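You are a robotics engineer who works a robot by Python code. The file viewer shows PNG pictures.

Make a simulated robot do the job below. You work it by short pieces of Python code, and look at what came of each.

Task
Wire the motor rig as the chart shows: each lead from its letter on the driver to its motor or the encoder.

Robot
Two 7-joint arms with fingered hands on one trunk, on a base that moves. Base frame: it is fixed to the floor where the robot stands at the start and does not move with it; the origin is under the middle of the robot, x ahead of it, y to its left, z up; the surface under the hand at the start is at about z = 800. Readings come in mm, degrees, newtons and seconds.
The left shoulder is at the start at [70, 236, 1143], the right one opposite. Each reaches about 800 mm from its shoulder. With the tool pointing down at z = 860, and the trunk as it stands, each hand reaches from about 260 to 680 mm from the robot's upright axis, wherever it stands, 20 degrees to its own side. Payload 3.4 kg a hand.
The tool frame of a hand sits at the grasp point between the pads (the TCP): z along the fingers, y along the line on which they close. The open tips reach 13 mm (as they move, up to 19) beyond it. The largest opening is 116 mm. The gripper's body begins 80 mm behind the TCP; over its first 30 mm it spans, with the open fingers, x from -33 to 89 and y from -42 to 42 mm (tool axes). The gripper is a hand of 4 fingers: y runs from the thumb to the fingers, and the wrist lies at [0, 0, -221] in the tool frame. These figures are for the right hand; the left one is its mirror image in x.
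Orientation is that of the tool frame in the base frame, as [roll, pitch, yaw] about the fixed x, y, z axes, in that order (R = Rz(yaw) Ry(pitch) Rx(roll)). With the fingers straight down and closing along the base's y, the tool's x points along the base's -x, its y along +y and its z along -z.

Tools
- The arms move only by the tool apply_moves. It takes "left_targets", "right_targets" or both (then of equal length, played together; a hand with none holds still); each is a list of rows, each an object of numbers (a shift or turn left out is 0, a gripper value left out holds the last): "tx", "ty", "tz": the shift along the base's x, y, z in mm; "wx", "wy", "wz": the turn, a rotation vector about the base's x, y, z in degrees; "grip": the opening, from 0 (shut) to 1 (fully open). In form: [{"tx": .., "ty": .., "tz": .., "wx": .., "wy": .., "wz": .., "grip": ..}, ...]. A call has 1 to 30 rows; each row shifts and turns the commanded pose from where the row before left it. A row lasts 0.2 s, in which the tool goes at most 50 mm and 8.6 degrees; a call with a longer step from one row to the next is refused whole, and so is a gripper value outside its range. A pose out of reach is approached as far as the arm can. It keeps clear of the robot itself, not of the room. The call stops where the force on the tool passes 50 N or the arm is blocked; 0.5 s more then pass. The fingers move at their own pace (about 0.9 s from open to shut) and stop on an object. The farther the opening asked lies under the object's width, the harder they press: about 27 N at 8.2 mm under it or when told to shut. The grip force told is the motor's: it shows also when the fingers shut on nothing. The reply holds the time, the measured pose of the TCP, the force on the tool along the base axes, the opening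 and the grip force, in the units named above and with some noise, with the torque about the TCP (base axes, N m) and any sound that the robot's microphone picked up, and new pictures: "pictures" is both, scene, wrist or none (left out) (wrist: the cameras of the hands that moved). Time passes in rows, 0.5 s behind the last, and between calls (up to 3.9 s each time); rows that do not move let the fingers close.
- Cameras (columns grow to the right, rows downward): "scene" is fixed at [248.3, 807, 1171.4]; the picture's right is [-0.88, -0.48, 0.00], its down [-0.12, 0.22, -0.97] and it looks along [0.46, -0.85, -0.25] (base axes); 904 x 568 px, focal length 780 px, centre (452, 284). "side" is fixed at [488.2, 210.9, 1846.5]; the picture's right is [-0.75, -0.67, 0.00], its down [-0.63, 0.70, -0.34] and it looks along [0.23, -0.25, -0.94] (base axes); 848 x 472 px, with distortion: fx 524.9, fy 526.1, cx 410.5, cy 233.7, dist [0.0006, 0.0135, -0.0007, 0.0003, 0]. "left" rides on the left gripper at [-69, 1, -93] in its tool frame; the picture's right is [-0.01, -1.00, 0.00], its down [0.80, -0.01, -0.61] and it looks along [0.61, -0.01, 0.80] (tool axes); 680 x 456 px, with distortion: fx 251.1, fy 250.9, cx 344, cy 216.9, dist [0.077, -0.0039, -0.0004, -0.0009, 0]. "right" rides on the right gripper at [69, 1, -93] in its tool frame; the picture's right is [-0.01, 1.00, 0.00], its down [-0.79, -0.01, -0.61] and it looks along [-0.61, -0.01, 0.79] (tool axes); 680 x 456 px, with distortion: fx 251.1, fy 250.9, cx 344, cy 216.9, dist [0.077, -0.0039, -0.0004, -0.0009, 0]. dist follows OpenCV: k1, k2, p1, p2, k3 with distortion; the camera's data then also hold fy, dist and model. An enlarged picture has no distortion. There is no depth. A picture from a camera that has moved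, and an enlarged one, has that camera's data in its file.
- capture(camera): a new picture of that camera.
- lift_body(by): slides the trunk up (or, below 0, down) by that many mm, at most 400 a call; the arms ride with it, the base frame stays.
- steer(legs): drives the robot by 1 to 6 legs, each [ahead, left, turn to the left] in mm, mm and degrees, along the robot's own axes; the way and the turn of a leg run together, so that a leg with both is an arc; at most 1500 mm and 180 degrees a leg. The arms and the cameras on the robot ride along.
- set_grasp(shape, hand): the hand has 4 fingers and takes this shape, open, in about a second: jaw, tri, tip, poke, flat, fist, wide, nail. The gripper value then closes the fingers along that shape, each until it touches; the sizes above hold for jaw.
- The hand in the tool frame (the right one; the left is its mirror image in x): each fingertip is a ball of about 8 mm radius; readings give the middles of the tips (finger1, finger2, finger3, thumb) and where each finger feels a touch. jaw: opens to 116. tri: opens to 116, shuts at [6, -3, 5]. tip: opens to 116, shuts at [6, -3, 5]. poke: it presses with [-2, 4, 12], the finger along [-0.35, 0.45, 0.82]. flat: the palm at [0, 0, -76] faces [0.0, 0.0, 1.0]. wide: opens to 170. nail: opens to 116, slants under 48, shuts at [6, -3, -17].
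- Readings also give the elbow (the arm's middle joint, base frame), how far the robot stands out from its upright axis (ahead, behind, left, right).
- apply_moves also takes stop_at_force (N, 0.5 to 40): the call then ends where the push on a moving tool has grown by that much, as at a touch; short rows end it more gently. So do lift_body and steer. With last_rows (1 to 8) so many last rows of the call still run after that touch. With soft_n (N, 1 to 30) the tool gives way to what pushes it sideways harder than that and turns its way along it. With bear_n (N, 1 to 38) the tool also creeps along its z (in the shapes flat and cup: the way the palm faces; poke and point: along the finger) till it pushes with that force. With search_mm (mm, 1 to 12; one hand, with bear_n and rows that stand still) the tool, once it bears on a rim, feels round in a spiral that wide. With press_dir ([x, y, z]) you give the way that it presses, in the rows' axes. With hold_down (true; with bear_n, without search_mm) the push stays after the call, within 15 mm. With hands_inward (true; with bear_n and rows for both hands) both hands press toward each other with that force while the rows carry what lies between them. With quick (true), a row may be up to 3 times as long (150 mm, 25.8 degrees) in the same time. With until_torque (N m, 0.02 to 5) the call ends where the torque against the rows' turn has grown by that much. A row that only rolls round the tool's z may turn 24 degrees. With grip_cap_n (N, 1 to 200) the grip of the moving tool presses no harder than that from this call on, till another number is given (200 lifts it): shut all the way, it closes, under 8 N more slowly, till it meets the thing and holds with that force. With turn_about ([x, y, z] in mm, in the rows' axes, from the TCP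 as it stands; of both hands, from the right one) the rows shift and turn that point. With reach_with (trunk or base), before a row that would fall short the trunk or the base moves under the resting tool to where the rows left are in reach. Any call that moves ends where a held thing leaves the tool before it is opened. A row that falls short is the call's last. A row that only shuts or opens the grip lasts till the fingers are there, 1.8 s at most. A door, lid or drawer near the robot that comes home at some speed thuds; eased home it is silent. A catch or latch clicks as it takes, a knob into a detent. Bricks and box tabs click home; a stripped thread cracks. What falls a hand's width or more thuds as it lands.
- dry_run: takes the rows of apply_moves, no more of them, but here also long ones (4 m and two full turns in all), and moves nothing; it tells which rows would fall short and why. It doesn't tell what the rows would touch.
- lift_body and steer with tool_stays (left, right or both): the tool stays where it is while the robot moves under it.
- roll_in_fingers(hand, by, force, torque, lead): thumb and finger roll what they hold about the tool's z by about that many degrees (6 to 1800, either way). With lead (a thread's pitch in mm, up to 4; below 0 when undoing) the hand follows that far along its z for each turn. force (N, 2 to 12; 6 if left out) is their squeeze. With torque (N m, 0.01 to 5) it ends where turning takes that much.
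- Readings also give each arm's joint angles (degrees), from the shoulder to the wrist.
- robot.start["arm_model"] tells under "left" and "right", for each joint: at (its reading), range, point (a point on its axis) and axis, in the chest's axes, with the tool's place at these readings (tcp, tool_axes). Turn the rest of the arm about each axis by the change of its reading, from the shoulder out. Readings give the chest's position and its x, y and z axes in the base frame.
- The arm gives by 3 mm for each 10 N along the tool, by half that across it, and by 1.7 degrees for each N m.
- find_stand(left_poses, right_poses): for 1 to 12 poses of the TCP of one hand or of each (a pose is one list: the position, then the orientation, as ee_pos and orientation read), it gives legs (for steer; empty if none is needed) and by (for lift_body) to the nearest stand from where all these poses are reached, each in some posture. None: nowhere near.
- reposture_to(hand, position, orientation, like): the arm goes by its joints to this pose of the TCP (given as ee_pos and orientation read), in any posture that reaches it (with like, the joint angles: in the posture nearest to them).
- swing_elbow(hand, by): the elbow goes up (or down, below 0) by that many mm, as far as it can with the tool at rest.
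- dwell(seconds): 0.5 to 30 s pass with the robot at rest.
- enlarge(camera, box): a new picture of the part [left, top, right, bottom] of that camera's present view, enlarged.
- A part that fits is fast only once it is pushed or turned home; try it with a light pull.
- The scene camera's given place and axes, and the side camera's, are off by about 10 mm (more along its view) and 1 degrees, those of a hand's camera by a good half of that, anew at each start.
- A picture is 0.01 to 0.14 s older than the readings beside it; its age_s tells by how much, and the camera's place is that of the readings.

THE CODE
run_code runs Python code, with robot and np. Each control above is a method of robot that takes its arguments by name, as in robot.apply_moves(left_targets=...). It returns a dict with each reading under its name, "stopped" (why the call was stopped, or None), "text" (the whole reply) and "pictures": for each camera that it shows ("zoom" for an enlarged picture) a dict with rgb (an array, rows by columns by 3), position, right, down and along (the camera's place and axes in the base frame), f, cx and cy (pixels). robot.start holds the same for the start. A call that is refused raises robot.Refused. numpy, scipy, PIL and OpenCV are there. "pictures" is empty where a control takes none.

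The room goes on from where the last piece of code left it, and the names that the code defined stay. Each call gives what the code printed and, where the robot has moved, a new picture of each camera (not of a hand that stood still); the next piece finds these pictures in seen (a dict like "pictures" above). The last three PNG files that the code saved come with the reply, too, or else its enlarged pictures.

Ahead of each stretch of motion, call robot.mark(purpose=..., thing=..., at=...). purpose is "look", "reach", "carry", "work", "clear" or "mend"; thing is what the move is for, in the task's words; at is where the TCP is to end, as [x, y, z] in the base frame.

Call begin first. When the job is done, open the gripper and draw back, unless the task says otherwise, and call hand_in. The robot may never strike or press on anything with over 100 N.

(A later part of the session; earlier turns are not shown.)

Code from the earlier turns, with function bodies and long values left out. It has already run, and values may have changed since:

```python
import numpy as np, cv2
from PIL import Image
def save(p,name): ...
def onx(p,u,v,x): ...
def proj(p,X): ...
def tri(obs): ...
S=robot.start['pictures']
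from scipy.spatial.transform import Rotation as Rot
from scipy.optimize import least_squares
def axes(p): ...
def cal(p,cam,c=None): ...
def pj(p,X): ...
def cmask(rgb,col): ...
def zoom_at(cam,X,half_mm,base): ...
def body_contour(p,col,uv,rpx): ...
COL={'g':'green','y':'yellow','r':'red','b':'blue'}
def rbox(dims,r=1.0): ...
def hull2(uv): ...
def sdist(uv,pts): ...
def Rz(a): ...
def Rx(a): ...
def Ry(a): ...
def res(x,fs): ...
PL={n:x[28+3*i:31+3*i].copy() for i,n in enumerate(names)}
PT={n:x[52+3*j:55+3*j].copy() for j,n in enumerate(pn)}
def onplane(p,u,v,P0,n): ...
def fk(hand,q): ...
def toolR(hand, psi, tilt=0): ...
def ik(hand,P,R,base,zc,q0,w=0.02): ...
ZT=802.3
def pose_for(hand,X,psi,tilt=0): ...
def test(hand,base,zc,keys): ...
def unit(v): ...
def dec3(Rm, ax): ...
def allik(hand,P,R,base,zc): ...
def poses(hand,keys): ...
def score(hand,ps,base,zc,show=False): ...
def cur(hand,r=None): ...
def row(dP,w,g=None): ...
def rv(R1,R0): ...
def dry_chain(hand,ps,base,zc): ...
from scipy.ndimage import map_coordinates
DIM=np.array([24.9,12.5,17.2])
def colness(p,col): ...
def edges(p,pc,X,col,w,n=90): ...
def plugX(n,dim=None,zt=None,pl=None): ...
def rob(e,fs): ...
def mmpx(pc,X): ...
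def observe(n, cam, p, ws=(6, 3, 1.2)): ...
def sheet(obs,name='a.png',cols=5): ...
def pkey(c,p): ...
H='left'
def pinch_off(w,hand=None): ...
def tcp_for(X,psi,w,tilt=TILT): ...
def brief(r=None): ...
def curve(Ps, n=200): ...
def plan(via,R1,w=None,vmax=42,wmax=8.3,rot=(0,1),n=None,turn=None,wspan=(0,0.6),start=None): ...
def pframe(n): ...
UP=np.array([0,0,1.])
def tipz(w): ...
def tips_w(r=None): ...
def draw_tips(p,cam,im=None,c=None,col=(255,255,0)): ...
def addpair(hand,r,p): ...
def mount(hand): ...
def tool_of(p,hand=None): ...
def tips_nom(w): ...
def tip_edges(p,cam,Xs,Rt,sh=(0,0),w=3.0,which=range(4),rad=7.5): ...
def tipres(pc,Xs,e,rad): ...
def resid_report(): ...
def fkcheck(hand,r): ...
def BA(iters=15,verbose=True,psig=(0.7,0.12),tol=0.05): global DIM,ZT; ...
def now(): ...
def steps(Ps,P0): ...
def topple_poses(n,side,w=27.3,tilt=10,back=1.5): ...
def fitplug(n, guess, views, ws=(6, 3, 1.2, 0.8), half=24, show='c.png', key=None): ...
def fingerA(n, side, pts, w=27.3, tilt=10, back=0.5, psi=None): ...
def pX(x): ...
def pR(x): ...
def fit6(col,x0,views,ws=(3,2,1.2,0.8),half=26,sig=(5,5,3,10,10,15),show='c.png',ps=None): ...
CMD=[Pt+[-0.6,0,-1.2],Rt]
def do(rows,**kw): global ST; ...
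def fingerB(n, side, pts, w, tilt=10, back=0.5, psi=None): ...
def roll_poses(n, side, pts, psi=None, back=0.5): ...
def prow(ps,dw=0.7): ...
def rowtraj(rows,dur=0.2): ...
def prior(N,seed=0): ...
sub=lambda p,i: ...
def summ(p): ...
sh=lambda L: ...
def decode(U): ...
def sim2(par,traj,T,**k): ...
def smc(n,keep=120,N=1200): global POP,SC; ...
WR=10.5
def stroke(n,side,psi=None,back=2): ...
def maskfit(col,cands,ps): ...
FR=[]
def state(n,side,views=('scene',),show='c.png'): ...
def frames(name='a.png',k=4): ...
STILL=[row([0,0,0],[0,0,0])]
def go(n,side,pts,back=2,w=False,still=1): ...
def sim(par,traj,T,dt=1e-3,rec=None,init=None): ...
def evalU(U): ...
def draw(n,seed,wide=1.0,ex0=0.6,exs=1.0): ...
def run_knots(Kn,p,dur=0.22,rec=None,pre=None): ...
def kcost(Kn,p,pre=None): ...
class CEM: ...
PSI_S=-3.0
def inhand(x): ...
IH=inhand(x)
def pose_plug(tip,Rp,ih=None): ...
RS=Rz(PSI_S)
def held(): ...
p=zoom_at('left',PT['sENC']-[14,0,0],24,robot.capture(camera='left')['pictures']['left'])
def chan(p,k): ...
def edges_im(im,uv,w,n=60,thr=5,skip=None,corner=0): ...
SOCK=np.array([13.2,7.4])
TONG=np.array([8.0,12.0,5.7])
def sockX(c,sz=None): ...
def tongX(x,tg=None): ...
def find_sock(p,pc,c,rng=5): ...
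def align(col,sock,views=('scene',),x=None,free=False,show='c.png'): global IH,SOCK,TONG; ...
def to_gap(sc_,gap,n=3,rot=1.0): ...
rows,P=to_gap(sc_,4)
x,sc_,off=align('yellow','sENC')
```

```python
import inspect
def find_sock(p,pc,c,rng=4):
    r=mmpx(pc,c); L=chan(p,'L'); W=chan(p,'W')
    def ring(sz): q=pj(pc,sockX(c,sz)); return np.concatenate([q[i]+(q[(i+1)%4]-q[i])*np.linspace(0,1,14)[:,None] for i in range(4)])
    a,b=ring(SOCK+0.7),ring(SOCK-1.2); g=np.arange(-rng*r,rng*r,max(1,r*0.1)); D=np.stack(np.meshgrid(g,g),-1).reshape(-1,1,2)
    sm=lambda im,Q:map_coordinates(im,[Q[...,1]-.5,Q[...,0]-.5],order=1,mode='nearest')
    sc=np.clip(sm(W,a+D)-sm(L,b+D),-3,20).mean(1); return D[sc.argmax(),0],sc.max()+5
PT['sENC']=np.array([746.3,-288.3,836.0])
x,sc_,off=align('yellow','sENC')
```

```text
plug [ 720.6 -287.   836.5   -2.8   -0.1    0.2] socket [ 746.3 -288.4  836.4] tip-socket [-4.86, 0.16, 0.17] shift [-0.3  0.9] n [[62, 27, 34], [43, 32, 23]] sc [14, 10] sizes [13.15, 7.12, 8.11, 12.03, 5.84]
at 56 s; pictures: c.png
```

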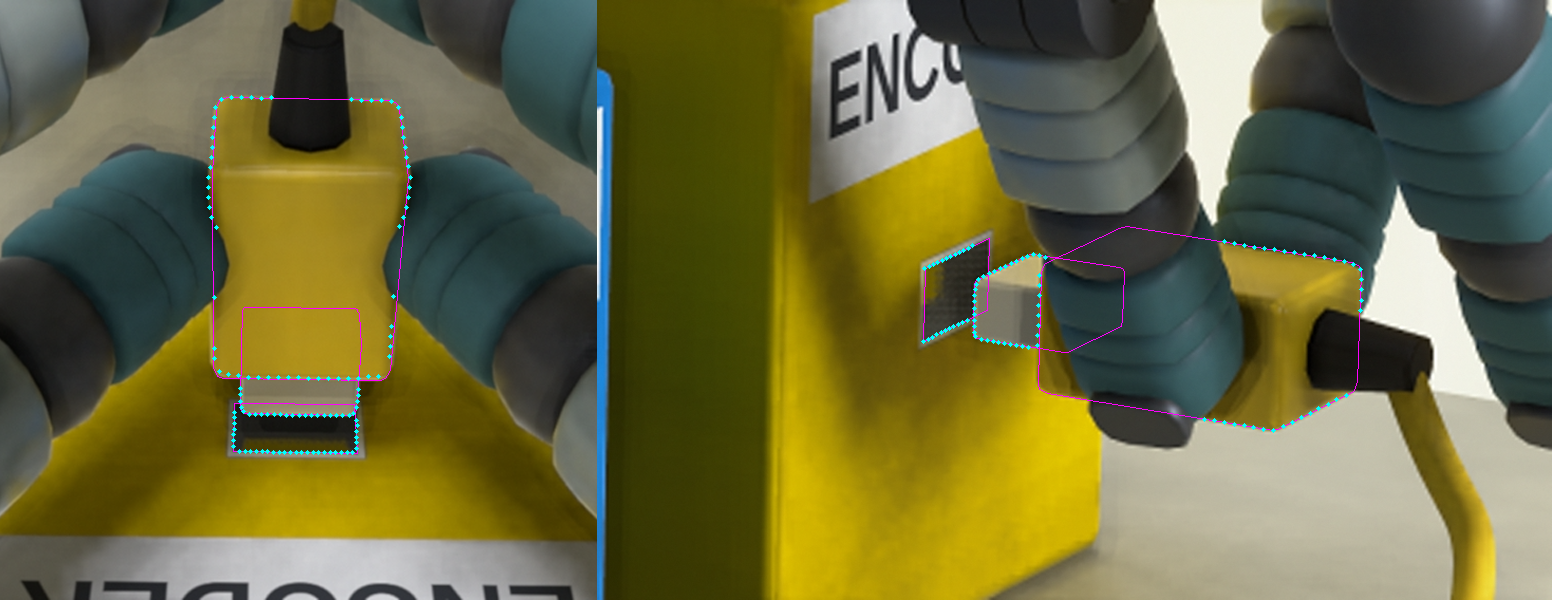

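```python
AX=RS[:,0]
def push(dist,step=2.0,lat=np.zeros(3),**kw):
    n=max(1,int(np.ceil(abs(dist)/step))); rows=[row(AX*dist/n+(lat/min(n,2) if i<2 else 0),[0,0,0]) for i in range(n)]
    do(rows+STILL*2,**kw); brief()
def look(sock,half=22):
    p=zoom_at('scene',PT[sock]-[12,0,0],half,S['scene']); a=np.array(p['rgb']).astype(np.uint8)
    p=zoom_at(H,PT[sock]-[14,0,0],26,robot.capture(camera=H)['pictures'][H]); b=cv2.resize(np.array(p['rgb']).astype(np.uint8),(847,568))
    Image.fromarray(np.hstack([b[:,120:-120],a])).save('a.png')
P_in=now()[0]+AX*(-off[0]+TONG[0])
robot.mark(purpose='work',thing='yellow lead',at=P_in.round().tolist())
push(12,lat=-RS@(off*[0,1,1]),stop_at_force=10); print('short of home',(P_in-now()[0])@RS); look('sENC')
```

```text
actual-cmd [-6.0, 1.44, 0.15] [0.32, 0.33, 0.02] reading-actual [0.8, -0.7, 1.2]
t 58.5 stopped stopped in row 8 (left hand): the force on the tool changed by as much as was asked; the commanded pose now lies on the row's line, as far along as the tool got | tcp [ 707.8 -288.   842.2] ori [-178.6, 2.2, -2.1] | pinch [ 726.7 -287.8  837. ] w 2.5 gf 20.1 F [-5.6, 0.9, 1.0] M [-0.01, 0.03, 0.01]
  q [81.2, 27.1, -88.3, 56.6, -93.6, 85.5, 163.3] elbow [616.0, -7.6, 1098.7] tips [[-19.0, 6.3, 3.9], [18.5, 12.7, 3.2], [19.6, -14.2, 5.7], [-18.4, -4.0, 3.1]]
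   ['left_mean force: [-9.34, 1.88, -0.38]', 'left_touch: [-, [19.2, 8.5, 4.8], [18.0, -9.0, 4.7], -]', "left joints allow a turn about the tool's z of: [330.0, -10.0]", "stopped in row 8 (left hand): the force on the tool changed by as much as was asked; the commanded pose now lies on the row's line, as far along as the tool got"]
short of home [6.5 0.4 1.2]
at 58 s; pictures: scene, left, side, a.png
```

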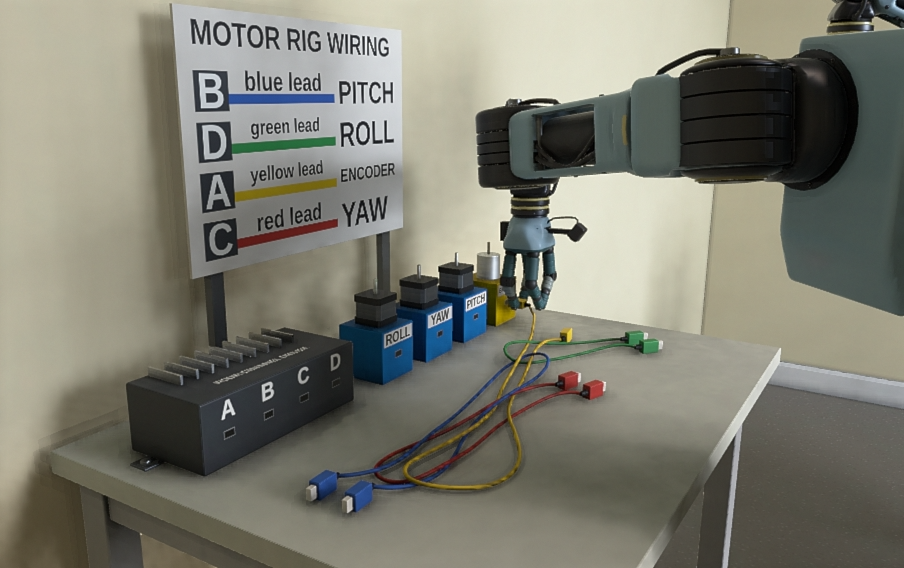

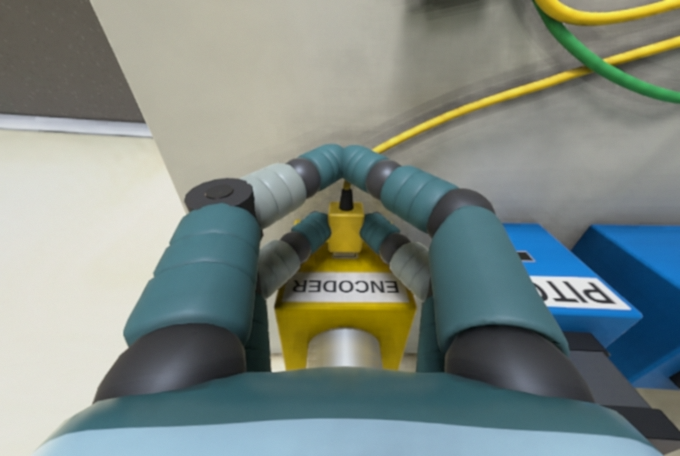

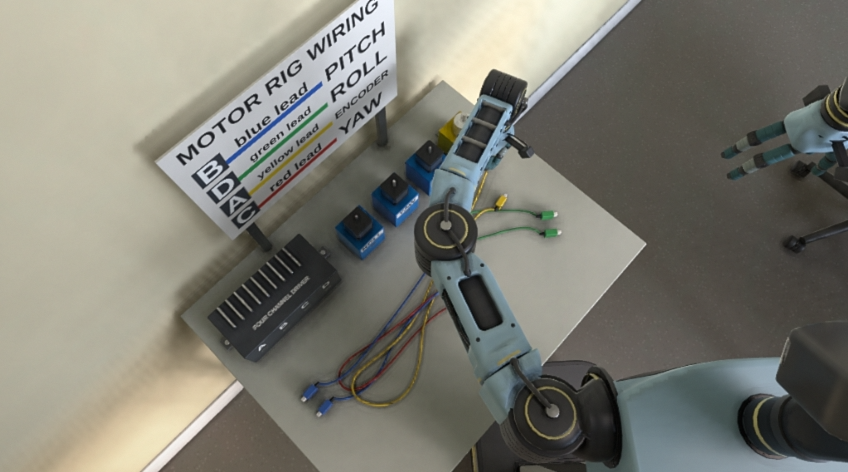

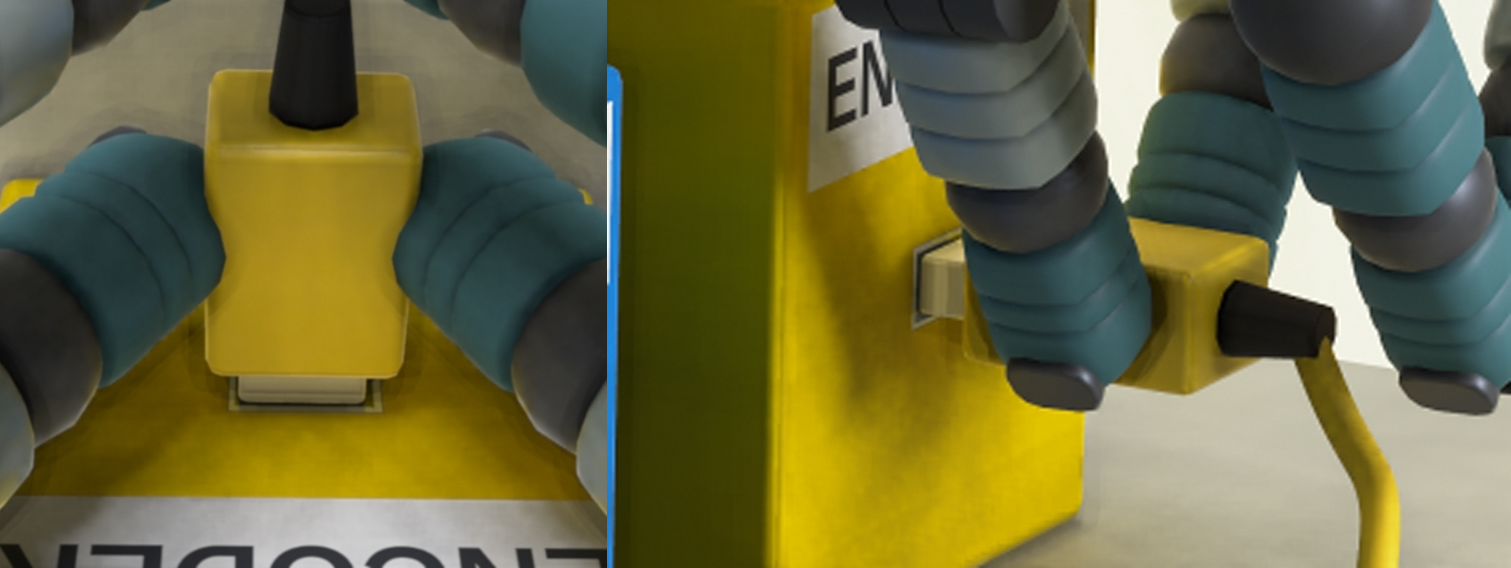

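```python
x,sc2,off2=align('yellow','sENC')
p=zoom_at('scene',PT['sENC']-[4,0,0],10,S['scene']); save(p,'a.png')
p=zoom_at(H,PT['sENC']-[2,0,0],10,robot.capture(camera=H)['pictures'][H]); save(p,'b.png')
```

```text
plug [ 725.5 -287.6  834.5   -2.8    1.1    0.3] socket [ 746.3 -288.3  836. ] tip-socket [0.14, -0.32, -1.93] shift [-1.1 -1.2] n [[37, 25, 0], [31, 25, 0]] sc [4, 5] sizes [13.15, 7.12, 8.11, 12.03, 5.83]
at 58 s; pictures: c.png, a.png, b.png
```

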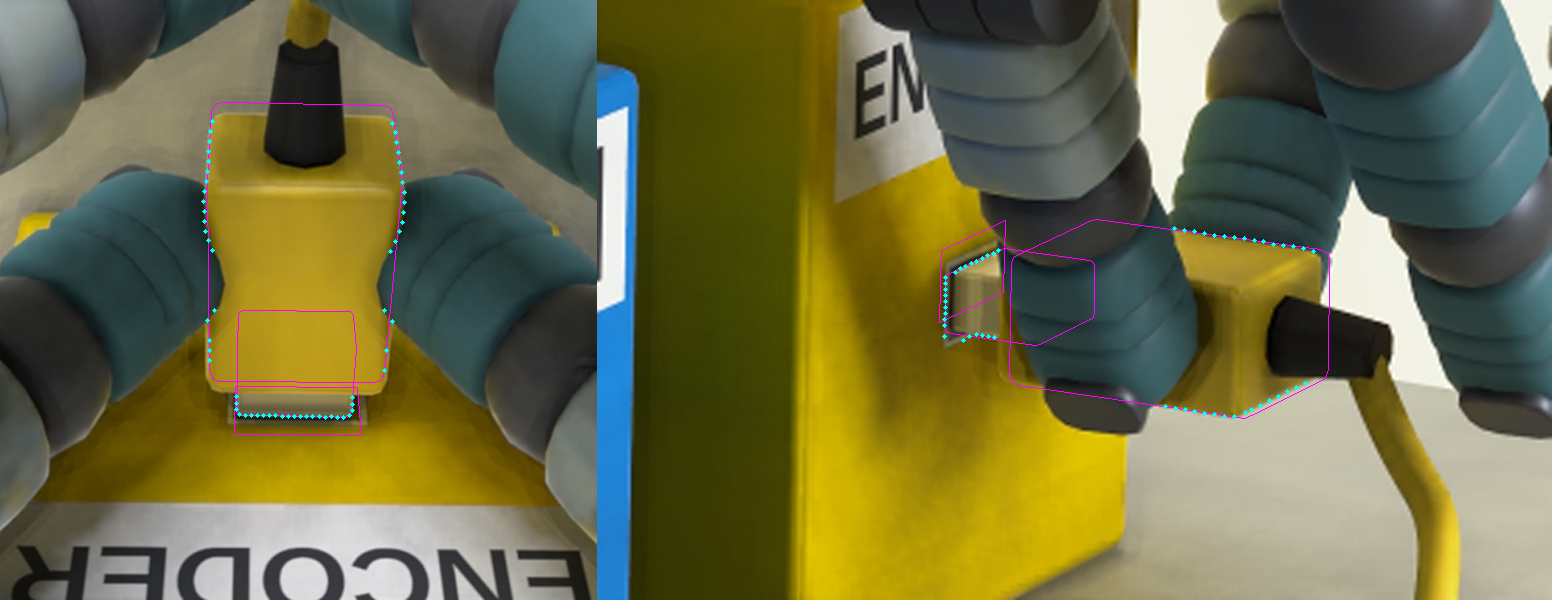

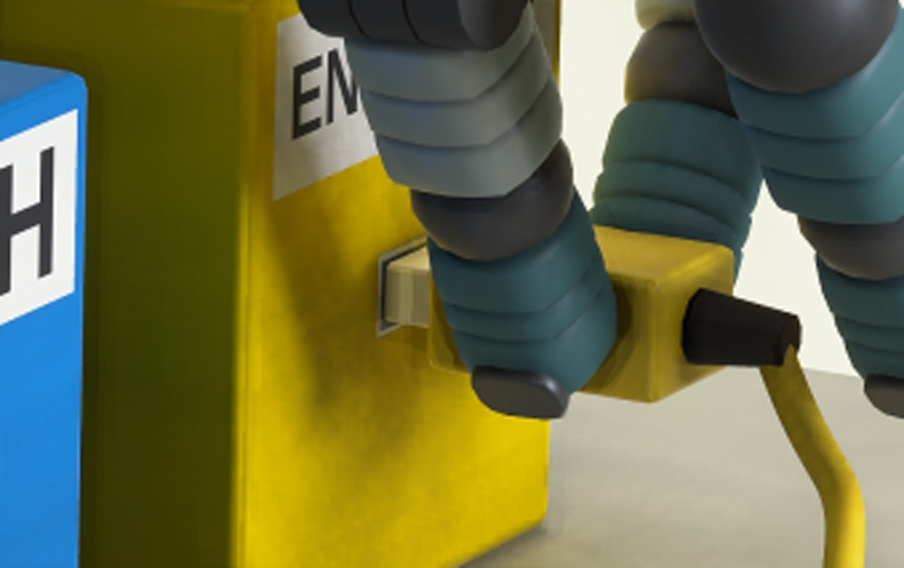

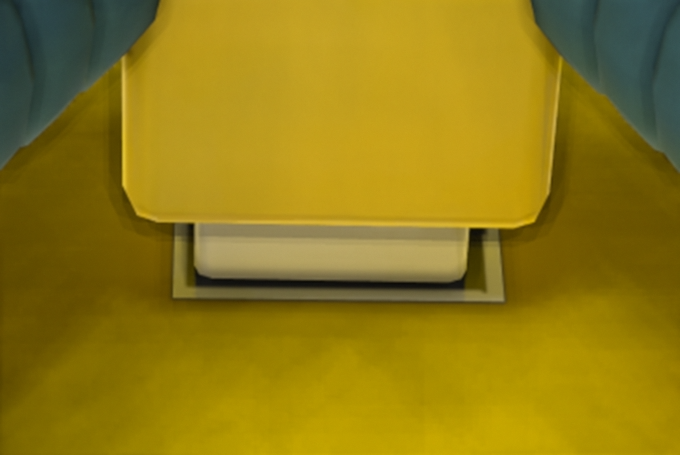

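```python
CMD[0]=now()[0]
do(STILL*3,bear_n=14,search_mm=2,press_dir=AX.tolist()); brief(); print('short of home',(P_in-now()[0])@RS); look('sENC')
```

```text
actual-cmd [6.62, -0.7, 1.67] [-0.06, 3.53, -0.77] reading-actual [1.3, 1.2, -0.1]
t 72.0 stopped stopped in row 3 (left hand): it sank and bears again, or is held from two sides; the commanded pose is now the measured one | tcp [ 715.  -286.8  842.6] ori [-178.9, 5.8, -2.8] | pinch [ 733.6 -287.3  835.4] w 2.5 gf 20.5 F [-4.9, 0.4, 2.3] M [0.0, -0.05, 0.02]
  q [80.8, 24.7, -86.8, 49.2, -91.0, 87.3, 157.2] elbow [605.5, -15.4, 1099.7] tips [[-19.0, 6.3, 3.9], [18.8, 13.5, 4.8], [19.6, -14.2, 5.7], [-18.4, -4.0, 3.1]]
   ['left_mean force: [-6.42, 0.4, 0.43]', 'left_touch: [-, [18.7, 9.1, 5.1], [19.2, -9.1, 5.0], -]', "left joints allow a turn about the tool's z of: [320.0, -10.0]", 'the left tool went since the first touch: [6.6, 0.3, 1.3]', 'heard: snap', 'stopped in row 3 (left hand): it sank and bears again, or is held from two sides; the commanded pose is now the measured one']
short of home [-0.2  0.7 -0.4]
at 72 s; pictures: scene, left, side, a.png
```

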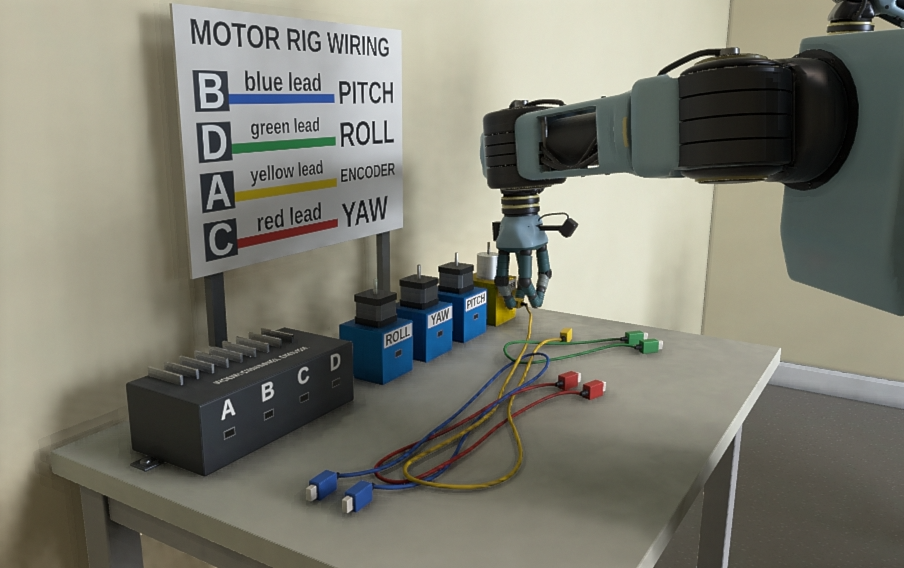

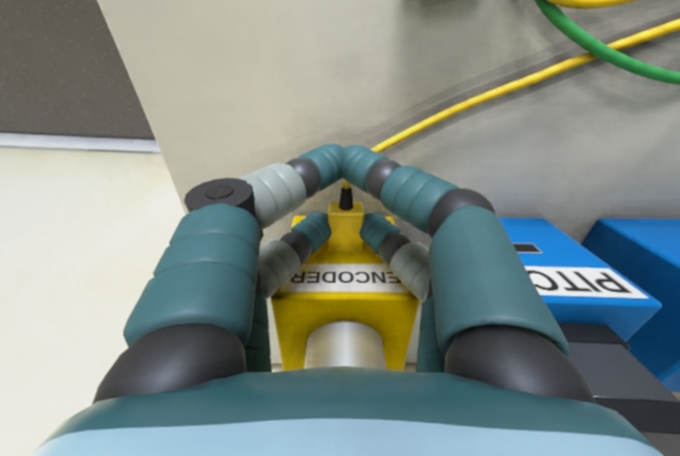

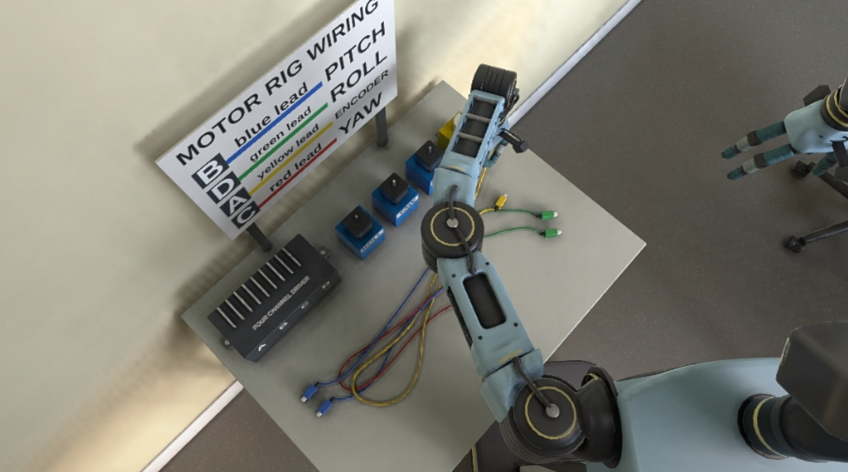

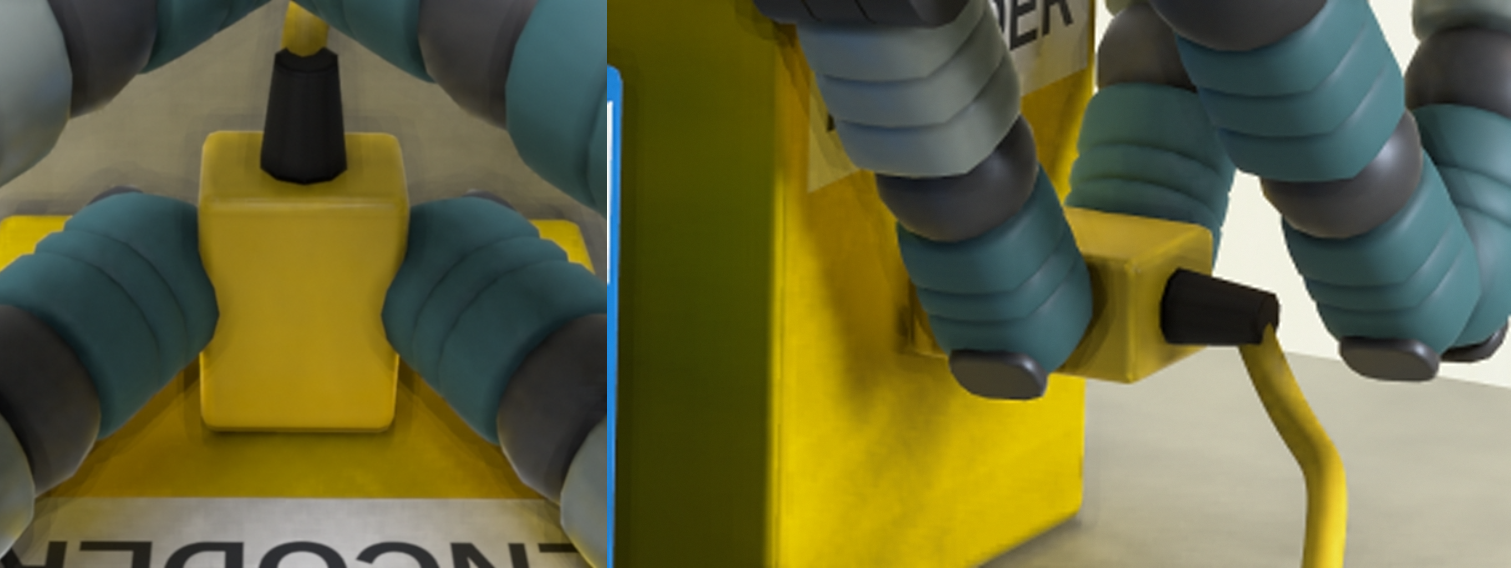

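```python
def seated(col,sock,show='c.png'):
    x0=np.r_[PT[sock]-AX*(DIM[0]/2+0.7),PSI_S,0,0]
    x=fit6(col,x0,[H,'scene'],ws=(1.5,1.0,0.7),sig=(2,1,0.7,2,2,2),show=show); d=RS.T@(x[:3]+pR(x)[:,0]*DIM[0]/2-PT[sock]); print('front face - socket',d); return d
seated('yellow','sENC',show='b.png')
P0=now()[0]; robot.mark(purpose='work',thing='yellow lead',at=(P0-AX*2).round().tolist())
push(-4,step=1.0,stop_at_force=9); print('moved',(now()[0]-P0)@RS); seated('yellow','sENC')
```

```text
plug [ 732.4 -288.7  835.9   -3.5    1.2   -0.1] shift [-0.2  0.3] [('left', 46), ('scene', 23)]
front face - socket [-1.1 -1.2 -0.4]
actual-cmd [3.98, 1.5, 0.45] [0.02, -0.32, 0.11] reading-actual [0.7, -1.5, 0.4]
t 73.5 stopped None | tcp [ 714.4 -287.8  843.5] ori [-178.9, 5.6, -2.7] | pinch [ 733.  -288.2  836.4] w 2.5 gf 20.2 F [4.1, -2.0, -0.8] M [-0.02, -0.05, -0.06]
  q [80.9, 25.6, -86.8, 51.2, -91.2, 87.1, 158.3] elbow [609.4, -14.5, 1098.6] tips [[-19.0, 6.3, 3.9], [18.8, 13.5, 4.8], [19.6, -14.2, 5.7], [-18.4, -4.0, 3.1]]
   ['left_mean force: [4.62, -1.57, -0.21]', 'left_touch: [-, [18.7, 9.0, 4.8], [18.1, -9.4, 4.9], -]', "left joints allow a turn about the tool's z of: [330.0, -10.0]"]
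moved [-0.1  1.7  0.4]
plug [ 733.1 -287.   836.2   -3.8    0.9    0.1] shift [-0.4  0.3] [('left', 42), ('scene', 37)]
front face - socket [-0.4  0.4 -0. ]
at 73 s; pictures: scene, side, b.png, c.png
```

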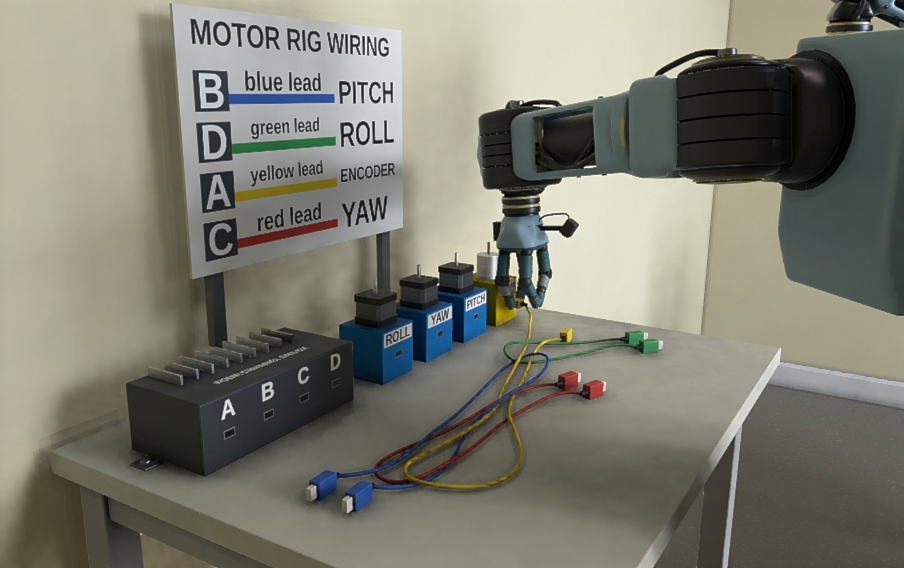

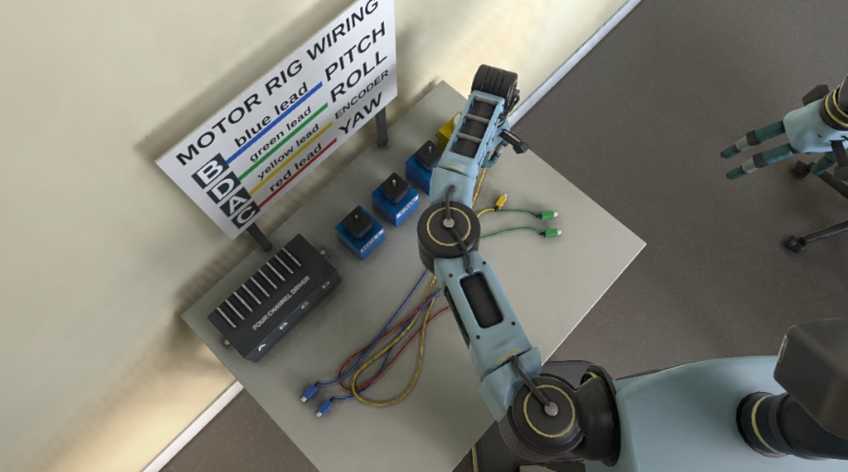

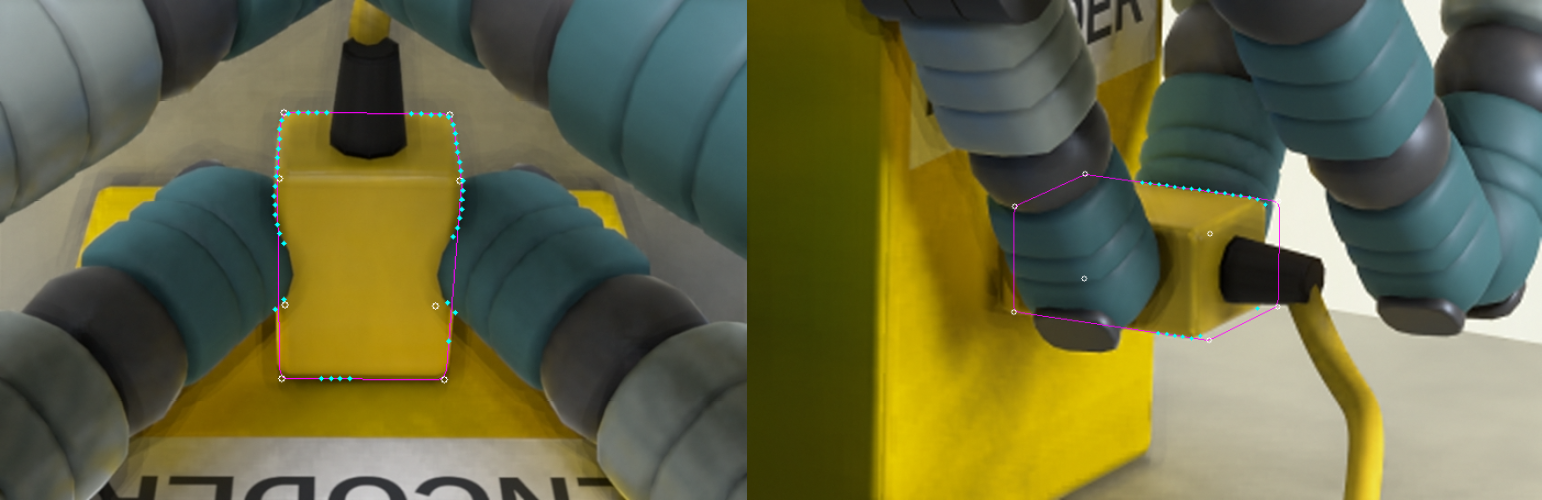

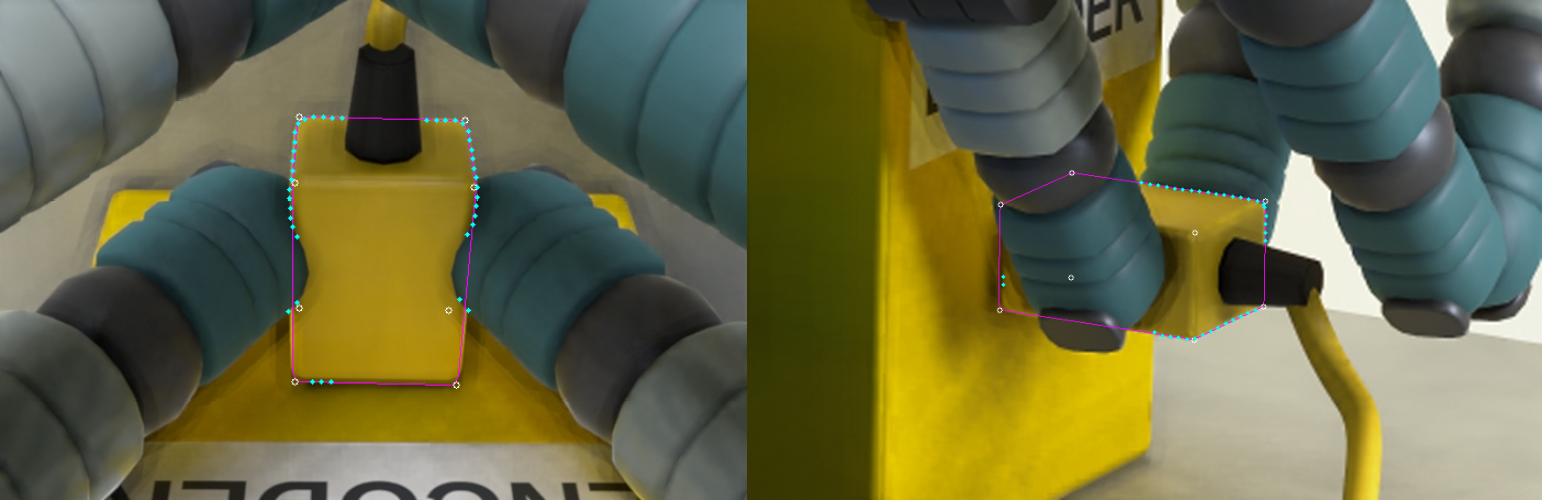

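```python
def cmdpic(p):
    # the hand camera's picture with the commanded (noise-free) pose in place of the reported one
    t,Rm=mount(H); q=dict(p); q['position']=CMD[0]+CMD[1]@t; M=CMD[1]@Rm; q['right'],q['down'],q['along']=M.T; return q
PZ={}
def pframe(n):
    a=np.radians(PL[n][2]); return np.array([*PL[n][:2],ZT+PZ.get(n,0)]),np.array([np.cos(a),np.sin(a),0]),np.array([-np.sin(a),np.cos(a),0])
def fitrel(n,show='c.png',ws=(3,2,1.2,0.8)):
    base=cmdpic(robot.capture(camera=H)['pictures'][H]); p=cmdpic(zoom_at(H,plugX(n).mean(0),24,base)); pc=cal(p,H); r=mmpx(pc,plugX(n).mean(0))
    x0=np.r_[PL[n],0]; x=x0.copy(); X=lambda x:plugX(n,pl=x[:3],zt=ZT+x[3])
    for w in ws:
        E=edges(p,pc,X(x),COL[n[0]],w*r); x=least_squares(lambda y:np.r_[0.35*rob(sdist(pj(pc,X(y)),E)/r,max(w/6,0.15)),(y-x0)/[3,3,5,0.6]],x).x
    PL[n]=x[:3]; PZ[n]=x[3]; im=np.array(p['rgb']).astype(np.uint8).copy()
    cv2.polylines(im,[hull2(pj(pc,X(x)))[0].round().astype(np.int32)],True,(255,0,255),1)
    for e in E: cv2.circle(im,tuple(e.round().astype(int)),2,(0,255,255),-1)
    if show: Image.fromarray(im).save(show)
    print(n,x.round(2).tolist(),'moved',(x-x0).round(1).tolist(),len(E),'edges, res',round(float(np.median(abs(sdist(pj(pc,X(x)),E)/r))),2))
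BACK=3.0
def hover(n): return roll_poses(n,1,[(-3.1,33,3.6,WR,8)],back=BACK)[0][:2]
def release():
    P=CMD[0]; robot.mark(purpose='clear',thing=THING,at=(P+UP*30-AX*4).round().tolist())
    return [row([0,0,0],[0,0,0],28/116),row(UP*4,[0,0,0],28/116),row(UP*12-AX*1,[0,0,0],28/116),row(UP*16-AX*5,[0,0,0],28/116)]
def after(rows):
    P,R=CMD[0].copy(),CMD[1].copy()
    for r in rows: P=P+[r['tx'],r['ty'],r['tz']]; R=Rot.from_rotvec(np.radians([r['wx'],r['wy'],r['wz']])).as_matrix()@R
    return P,R
def anchor():
    # pull the tracked commanded pose toward the mean of the two reported poses (hand free)
    P,R=now(); P2,R2=cur(H); d=(P+P2)/2-CMD[0]; w=(rv(R,CMD[1])+rv(R2,CMD[1]))/2; ANC[0]+=1; k=1/min(ANC[0],5)
    CMD[0]=CMD[0]+k*d; CMD[1]=Rot.from_rotvec(np.radians(k*w)).as_matrix()@CMD[1]; return d
ANC=[0]
PL['g1a']=PL['g1'].copy(); fitplug('g1a',PL['g1a'],['side'],ws=(3,1.5,1),show=None)
THING='yellow lead'
do(release(),grip_cap_n=200); brief(); print(anchor())
P,R=hover('g1'); rows=plan([CMD[0]+[-60,0,22],P+[20,0,45],P],R,start=CMD,vmax=36,rot=(0.05,0.9))
for r in rows[2:]: r['grip']=(WR+0.7)/116
print(len(rows),robot.dry_run(left_targets=rows)['text'])
THING='green lead'; robot.mark(purpose='reach',thing=THING,at=P.round().tolist())
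do(rows+STILL); brief(); print(anchor()); fitrel('g1')
```

```text
g1a [ 536.2 -282.5 -133.1] [('side', 82, 0.04)]
actual-cmd [3.74, 0.19, -0.72] [0.04, -0.14, 0.09] reading-actual [-0.3, -0.6, 0.9]
t 76.3 stopped None | tcp [ 707.1 -287.9  874.9] ori [-178.9, 5.7, -2.6] | pinch [ 725.9 -289.   868.9] w 27.8 gf 0.0 F [0.2, -0.3, 0.6] M [0.01, -0.02, 0.01]
  q [83.6, 27.2, -86.0, 55.1, -90.4, 90.4, 160.7] elbow [612.7, -10.4, 1114.0] tips [[-19.2, 21.9, 4.1], [19.7, 22.3, 4.4], [18.9, -21.6, 3.7], [-19.0, -22.7, 5.7]]
   ["left joints allow a turn about the tool's z of: [330.0, -10.0]"]
[ 3.6 -0.1 -0.2]
21 every row is in reach
left fingertips at the last pose, as now bent (base frame): [[539.0, -229.0, 839.0], [513.0, -257.0, 833.0], [545.0, -287.0, 836.0], [571.0, -260.0, 841.0]]
actual-cmd [-2.89, 0.29, -0.85] [0.27, -0.11, 0.05] reading-actual [1.6, -0.0, 1.2]
t 80.8 stopped None | tcp [ 541.8 -259.5  841.8] ori [-176.5, 8.3, -133.1] | pinch [ 530.1 -273.3  835. ] w 11.6 gf 0.1 F [-0.2, 0.1, -0.1] M [0.01, -0.05, -0.05]
  q [83.0, 30.8, -95.4, 101.4, -103.6, 89.4, 74.2] elbow [620.6, 8.4, 1105.8] tips [[-18.9, 13.5, 4.1], [18.3, 11.8, 4.1], [19.4, -13.0, 4.3], [-18.9, -13.7, 5.1]]
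   ["left joints allow a turn about the tool's z of: [240.0, -100.0]"]
[-2.1  0.3 -0.3]
g1 [537.8, -281.99, -133.25, -0.04] moved [1.5, 0.5, 0.4, -0.0] 57 edges, res 0.02
at 81 s; pictures: scene, left, side, c.png
```

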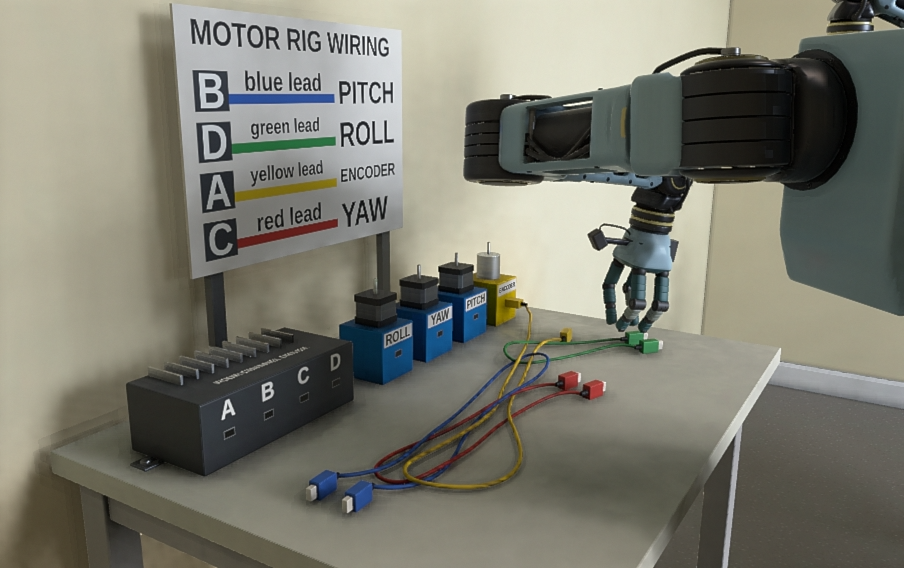

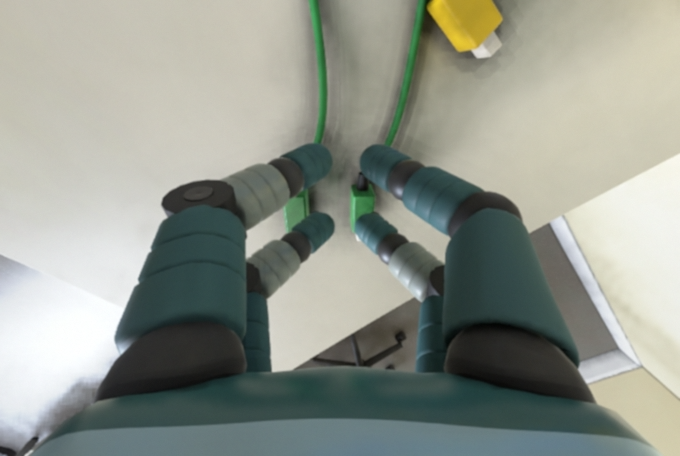

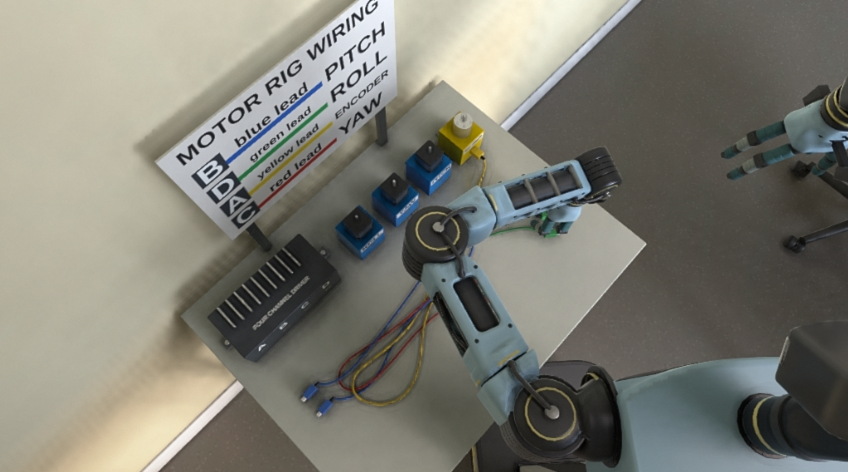

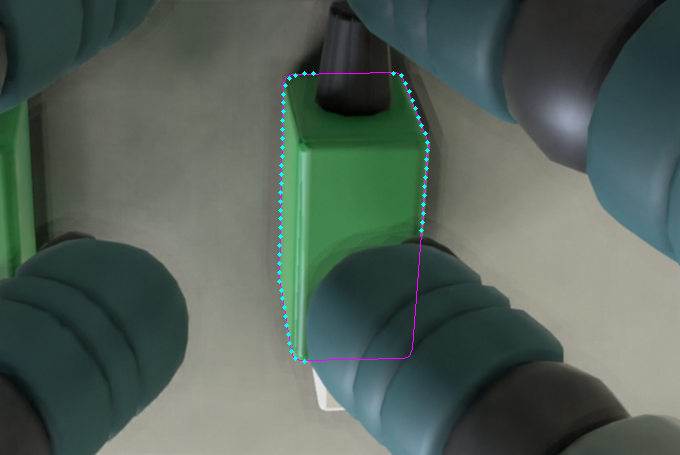

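```python
def tipoff(w=WR+0.7):
    base=cmdpic(robot.capture(camera=H)['pictures'][H]); Xs=tips_nom(w)@CMD[1].T+CMD[0]; p=cmdpic(zoom_at(H,Xs[1:3].mean(0),26,base)); pc=cal(p,H); out=[]
    for i in (2,1):
        c=pj(pc,Xs[i])[0]; r=mmpx(pc,Xs[i]); sgn=np.sign(pj(pc,Xs[1:3].mean(0))[0][0]-c[0]); im=colness(p,'teal'); hs=cv2.cvtColor(np.array(p['rgb']).astype(np.uint8),cv2.COLOR_RGB2HSV).astype(int)
        m=(abs(hs[...,0]-93)<9)&(hs[...,1]>50); rows_=m[int(c[1]-2*r):int(c[1]+2*r)]; t=(c[0]+sgn*np.arange(0,12*r)).astype(int)
        ext=np.percentile([np.argmin(cv2.blur(q[t].astype(np.float32)[None],(5,1))[0]>0.5) for q in rows_],80)/r; out.append(round(float(7.5-ext),2))
    return out   # outward offsets of the working and the second fingertip
print(tipoff())
PATH=[([(-3.5,26.5,3.6,8),(-3.5,22,3.6,8),(-0.3,20.3,7,8)],15),([(3,17.3,10,8),(6.5,13.8,10,8)],34),([(11.5,12.2,11,7)],47),([(14.5,10,7,7),(17,7.5,2,7)],72)]
def roll(n,path=PATH,dx=0,views=('scene',)):
    FR.clear(); robot.mark(purpose='reach',thing=THING,at=roll_poses(n,1,[(17.4,7.5,2,WR,7)],back=BACK)[0][0].round().tolist())
    for pts,exp in path:
        go(n,1,[(x_+dx,z_,r_,WR,t_) for x_,z_,r_,t_ in pts],back=BACK,still=0); th,O,A,x=state(n,1,views)
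        if th<exp: print('lagging'); break
    frames(k=4); return th,x
th,x=roll('g1')
```

```text
[-0.85, -0.18]
actual-cmd [-2.15, 0.6, 3.38] [-0.33, -0.07, -0.07] reading-actual [1.0, 0.0, 1.0]
plug [ 536.4 -281.9  810.6 -133.1    0.6   89.8] shift [0.4 0.2] [('left', 57), ('scene', 34)]
  theta 0 O [-1.1  0.2] A [-6.1 25.2] u 5.1 dn 7.5 B [-27.3  21.7] F lat -1.3 z 9.2 inst -1.3,9.2 touch [[-3.7, 16.0], None] gf 0.1
lagging
at 82 s; pictures: scene, left, side, c.png, a.png
```

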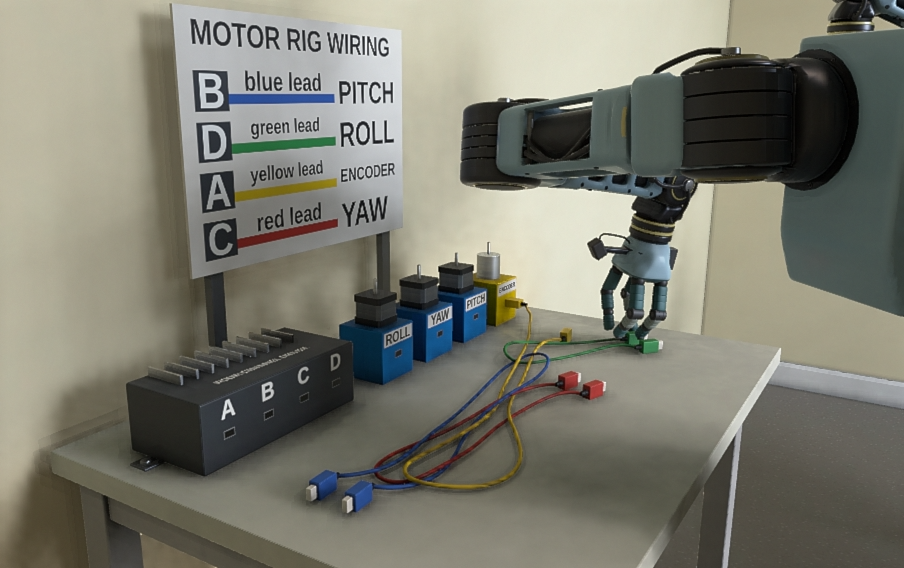

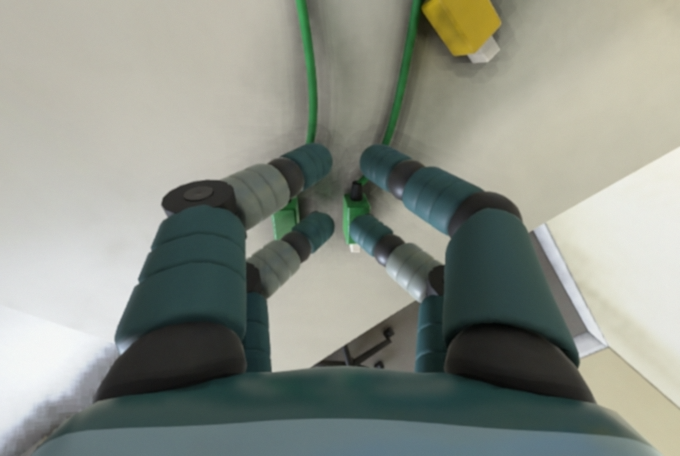

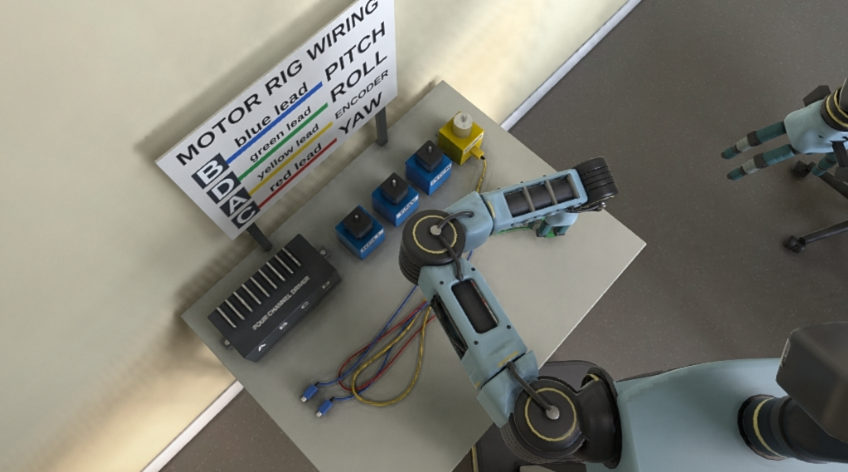

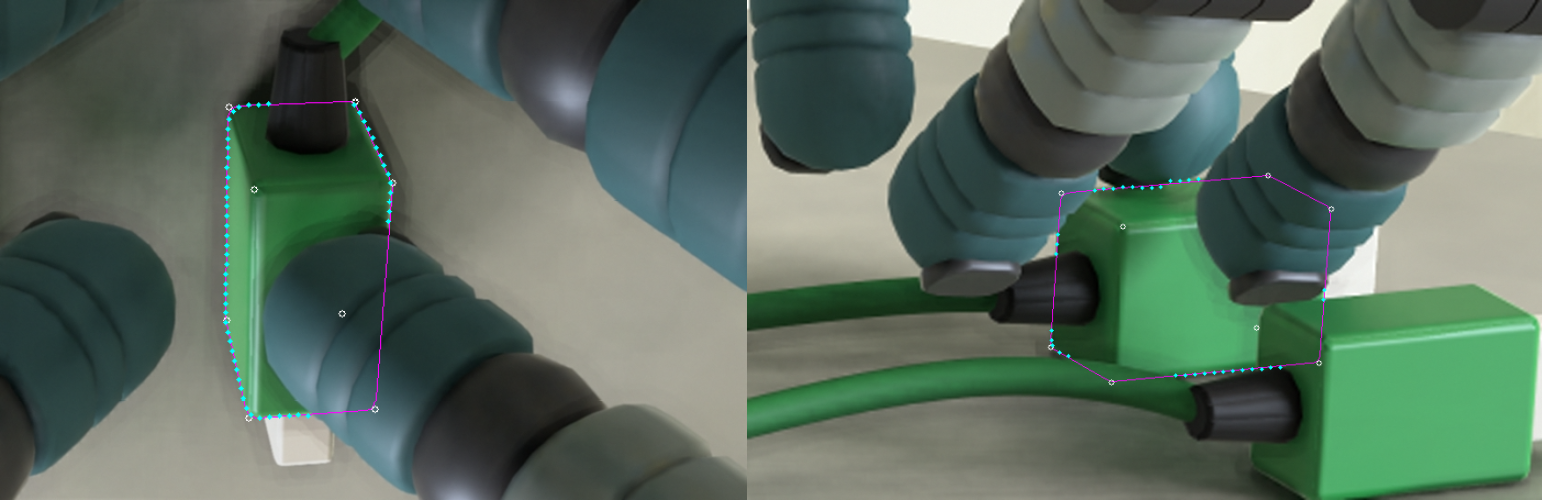

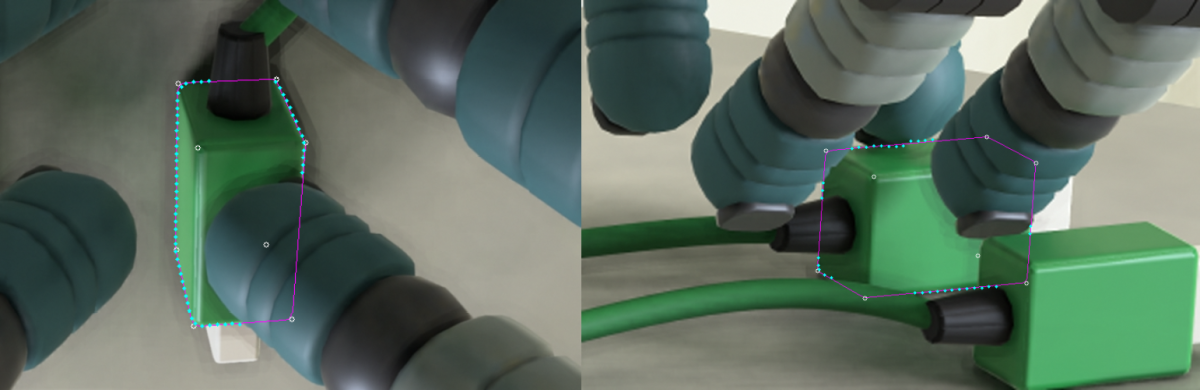

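```python
import inspect
print(PATH)
print(state('g1',1))
```

```text
[([(-3.5, 26.5, 3.6, 8), (-3.5, 22, 3.6, 8), (-0.3, 20.3, 7, 8)], 15), ([(3, 17.3, 10, 8), (6.5, 13.8, 10, 8)], 34), ([(11.5, 12.2, 11, 7)], 47), ([(14.5, 10, 7, 7), (17, 7.5, 2, 7)], 72)]
plug [ 536.4 -281.9  810.6 -133.1    0.7   89.8] shift [0.4 0.3] [('left', 57), ('scene', 34)]
  theta 0 O [-1.1  0.3] A [-6.1 25.2] u 5.1 dn 7.4 B [-27.3  21.7] F lat -1.3 z 9.2 inst -1.3,9.2 touch [[-3.7, 16.0], None] gf 0.1
(np.float64(0.2069658746346903), array([-1.1,  0.3]), array([-6.1, 25.2]), array([ 536.4, -281.9,  810.6, -133.1,    0.7,   89.8]))
at 82 s; pictures: c.png
```

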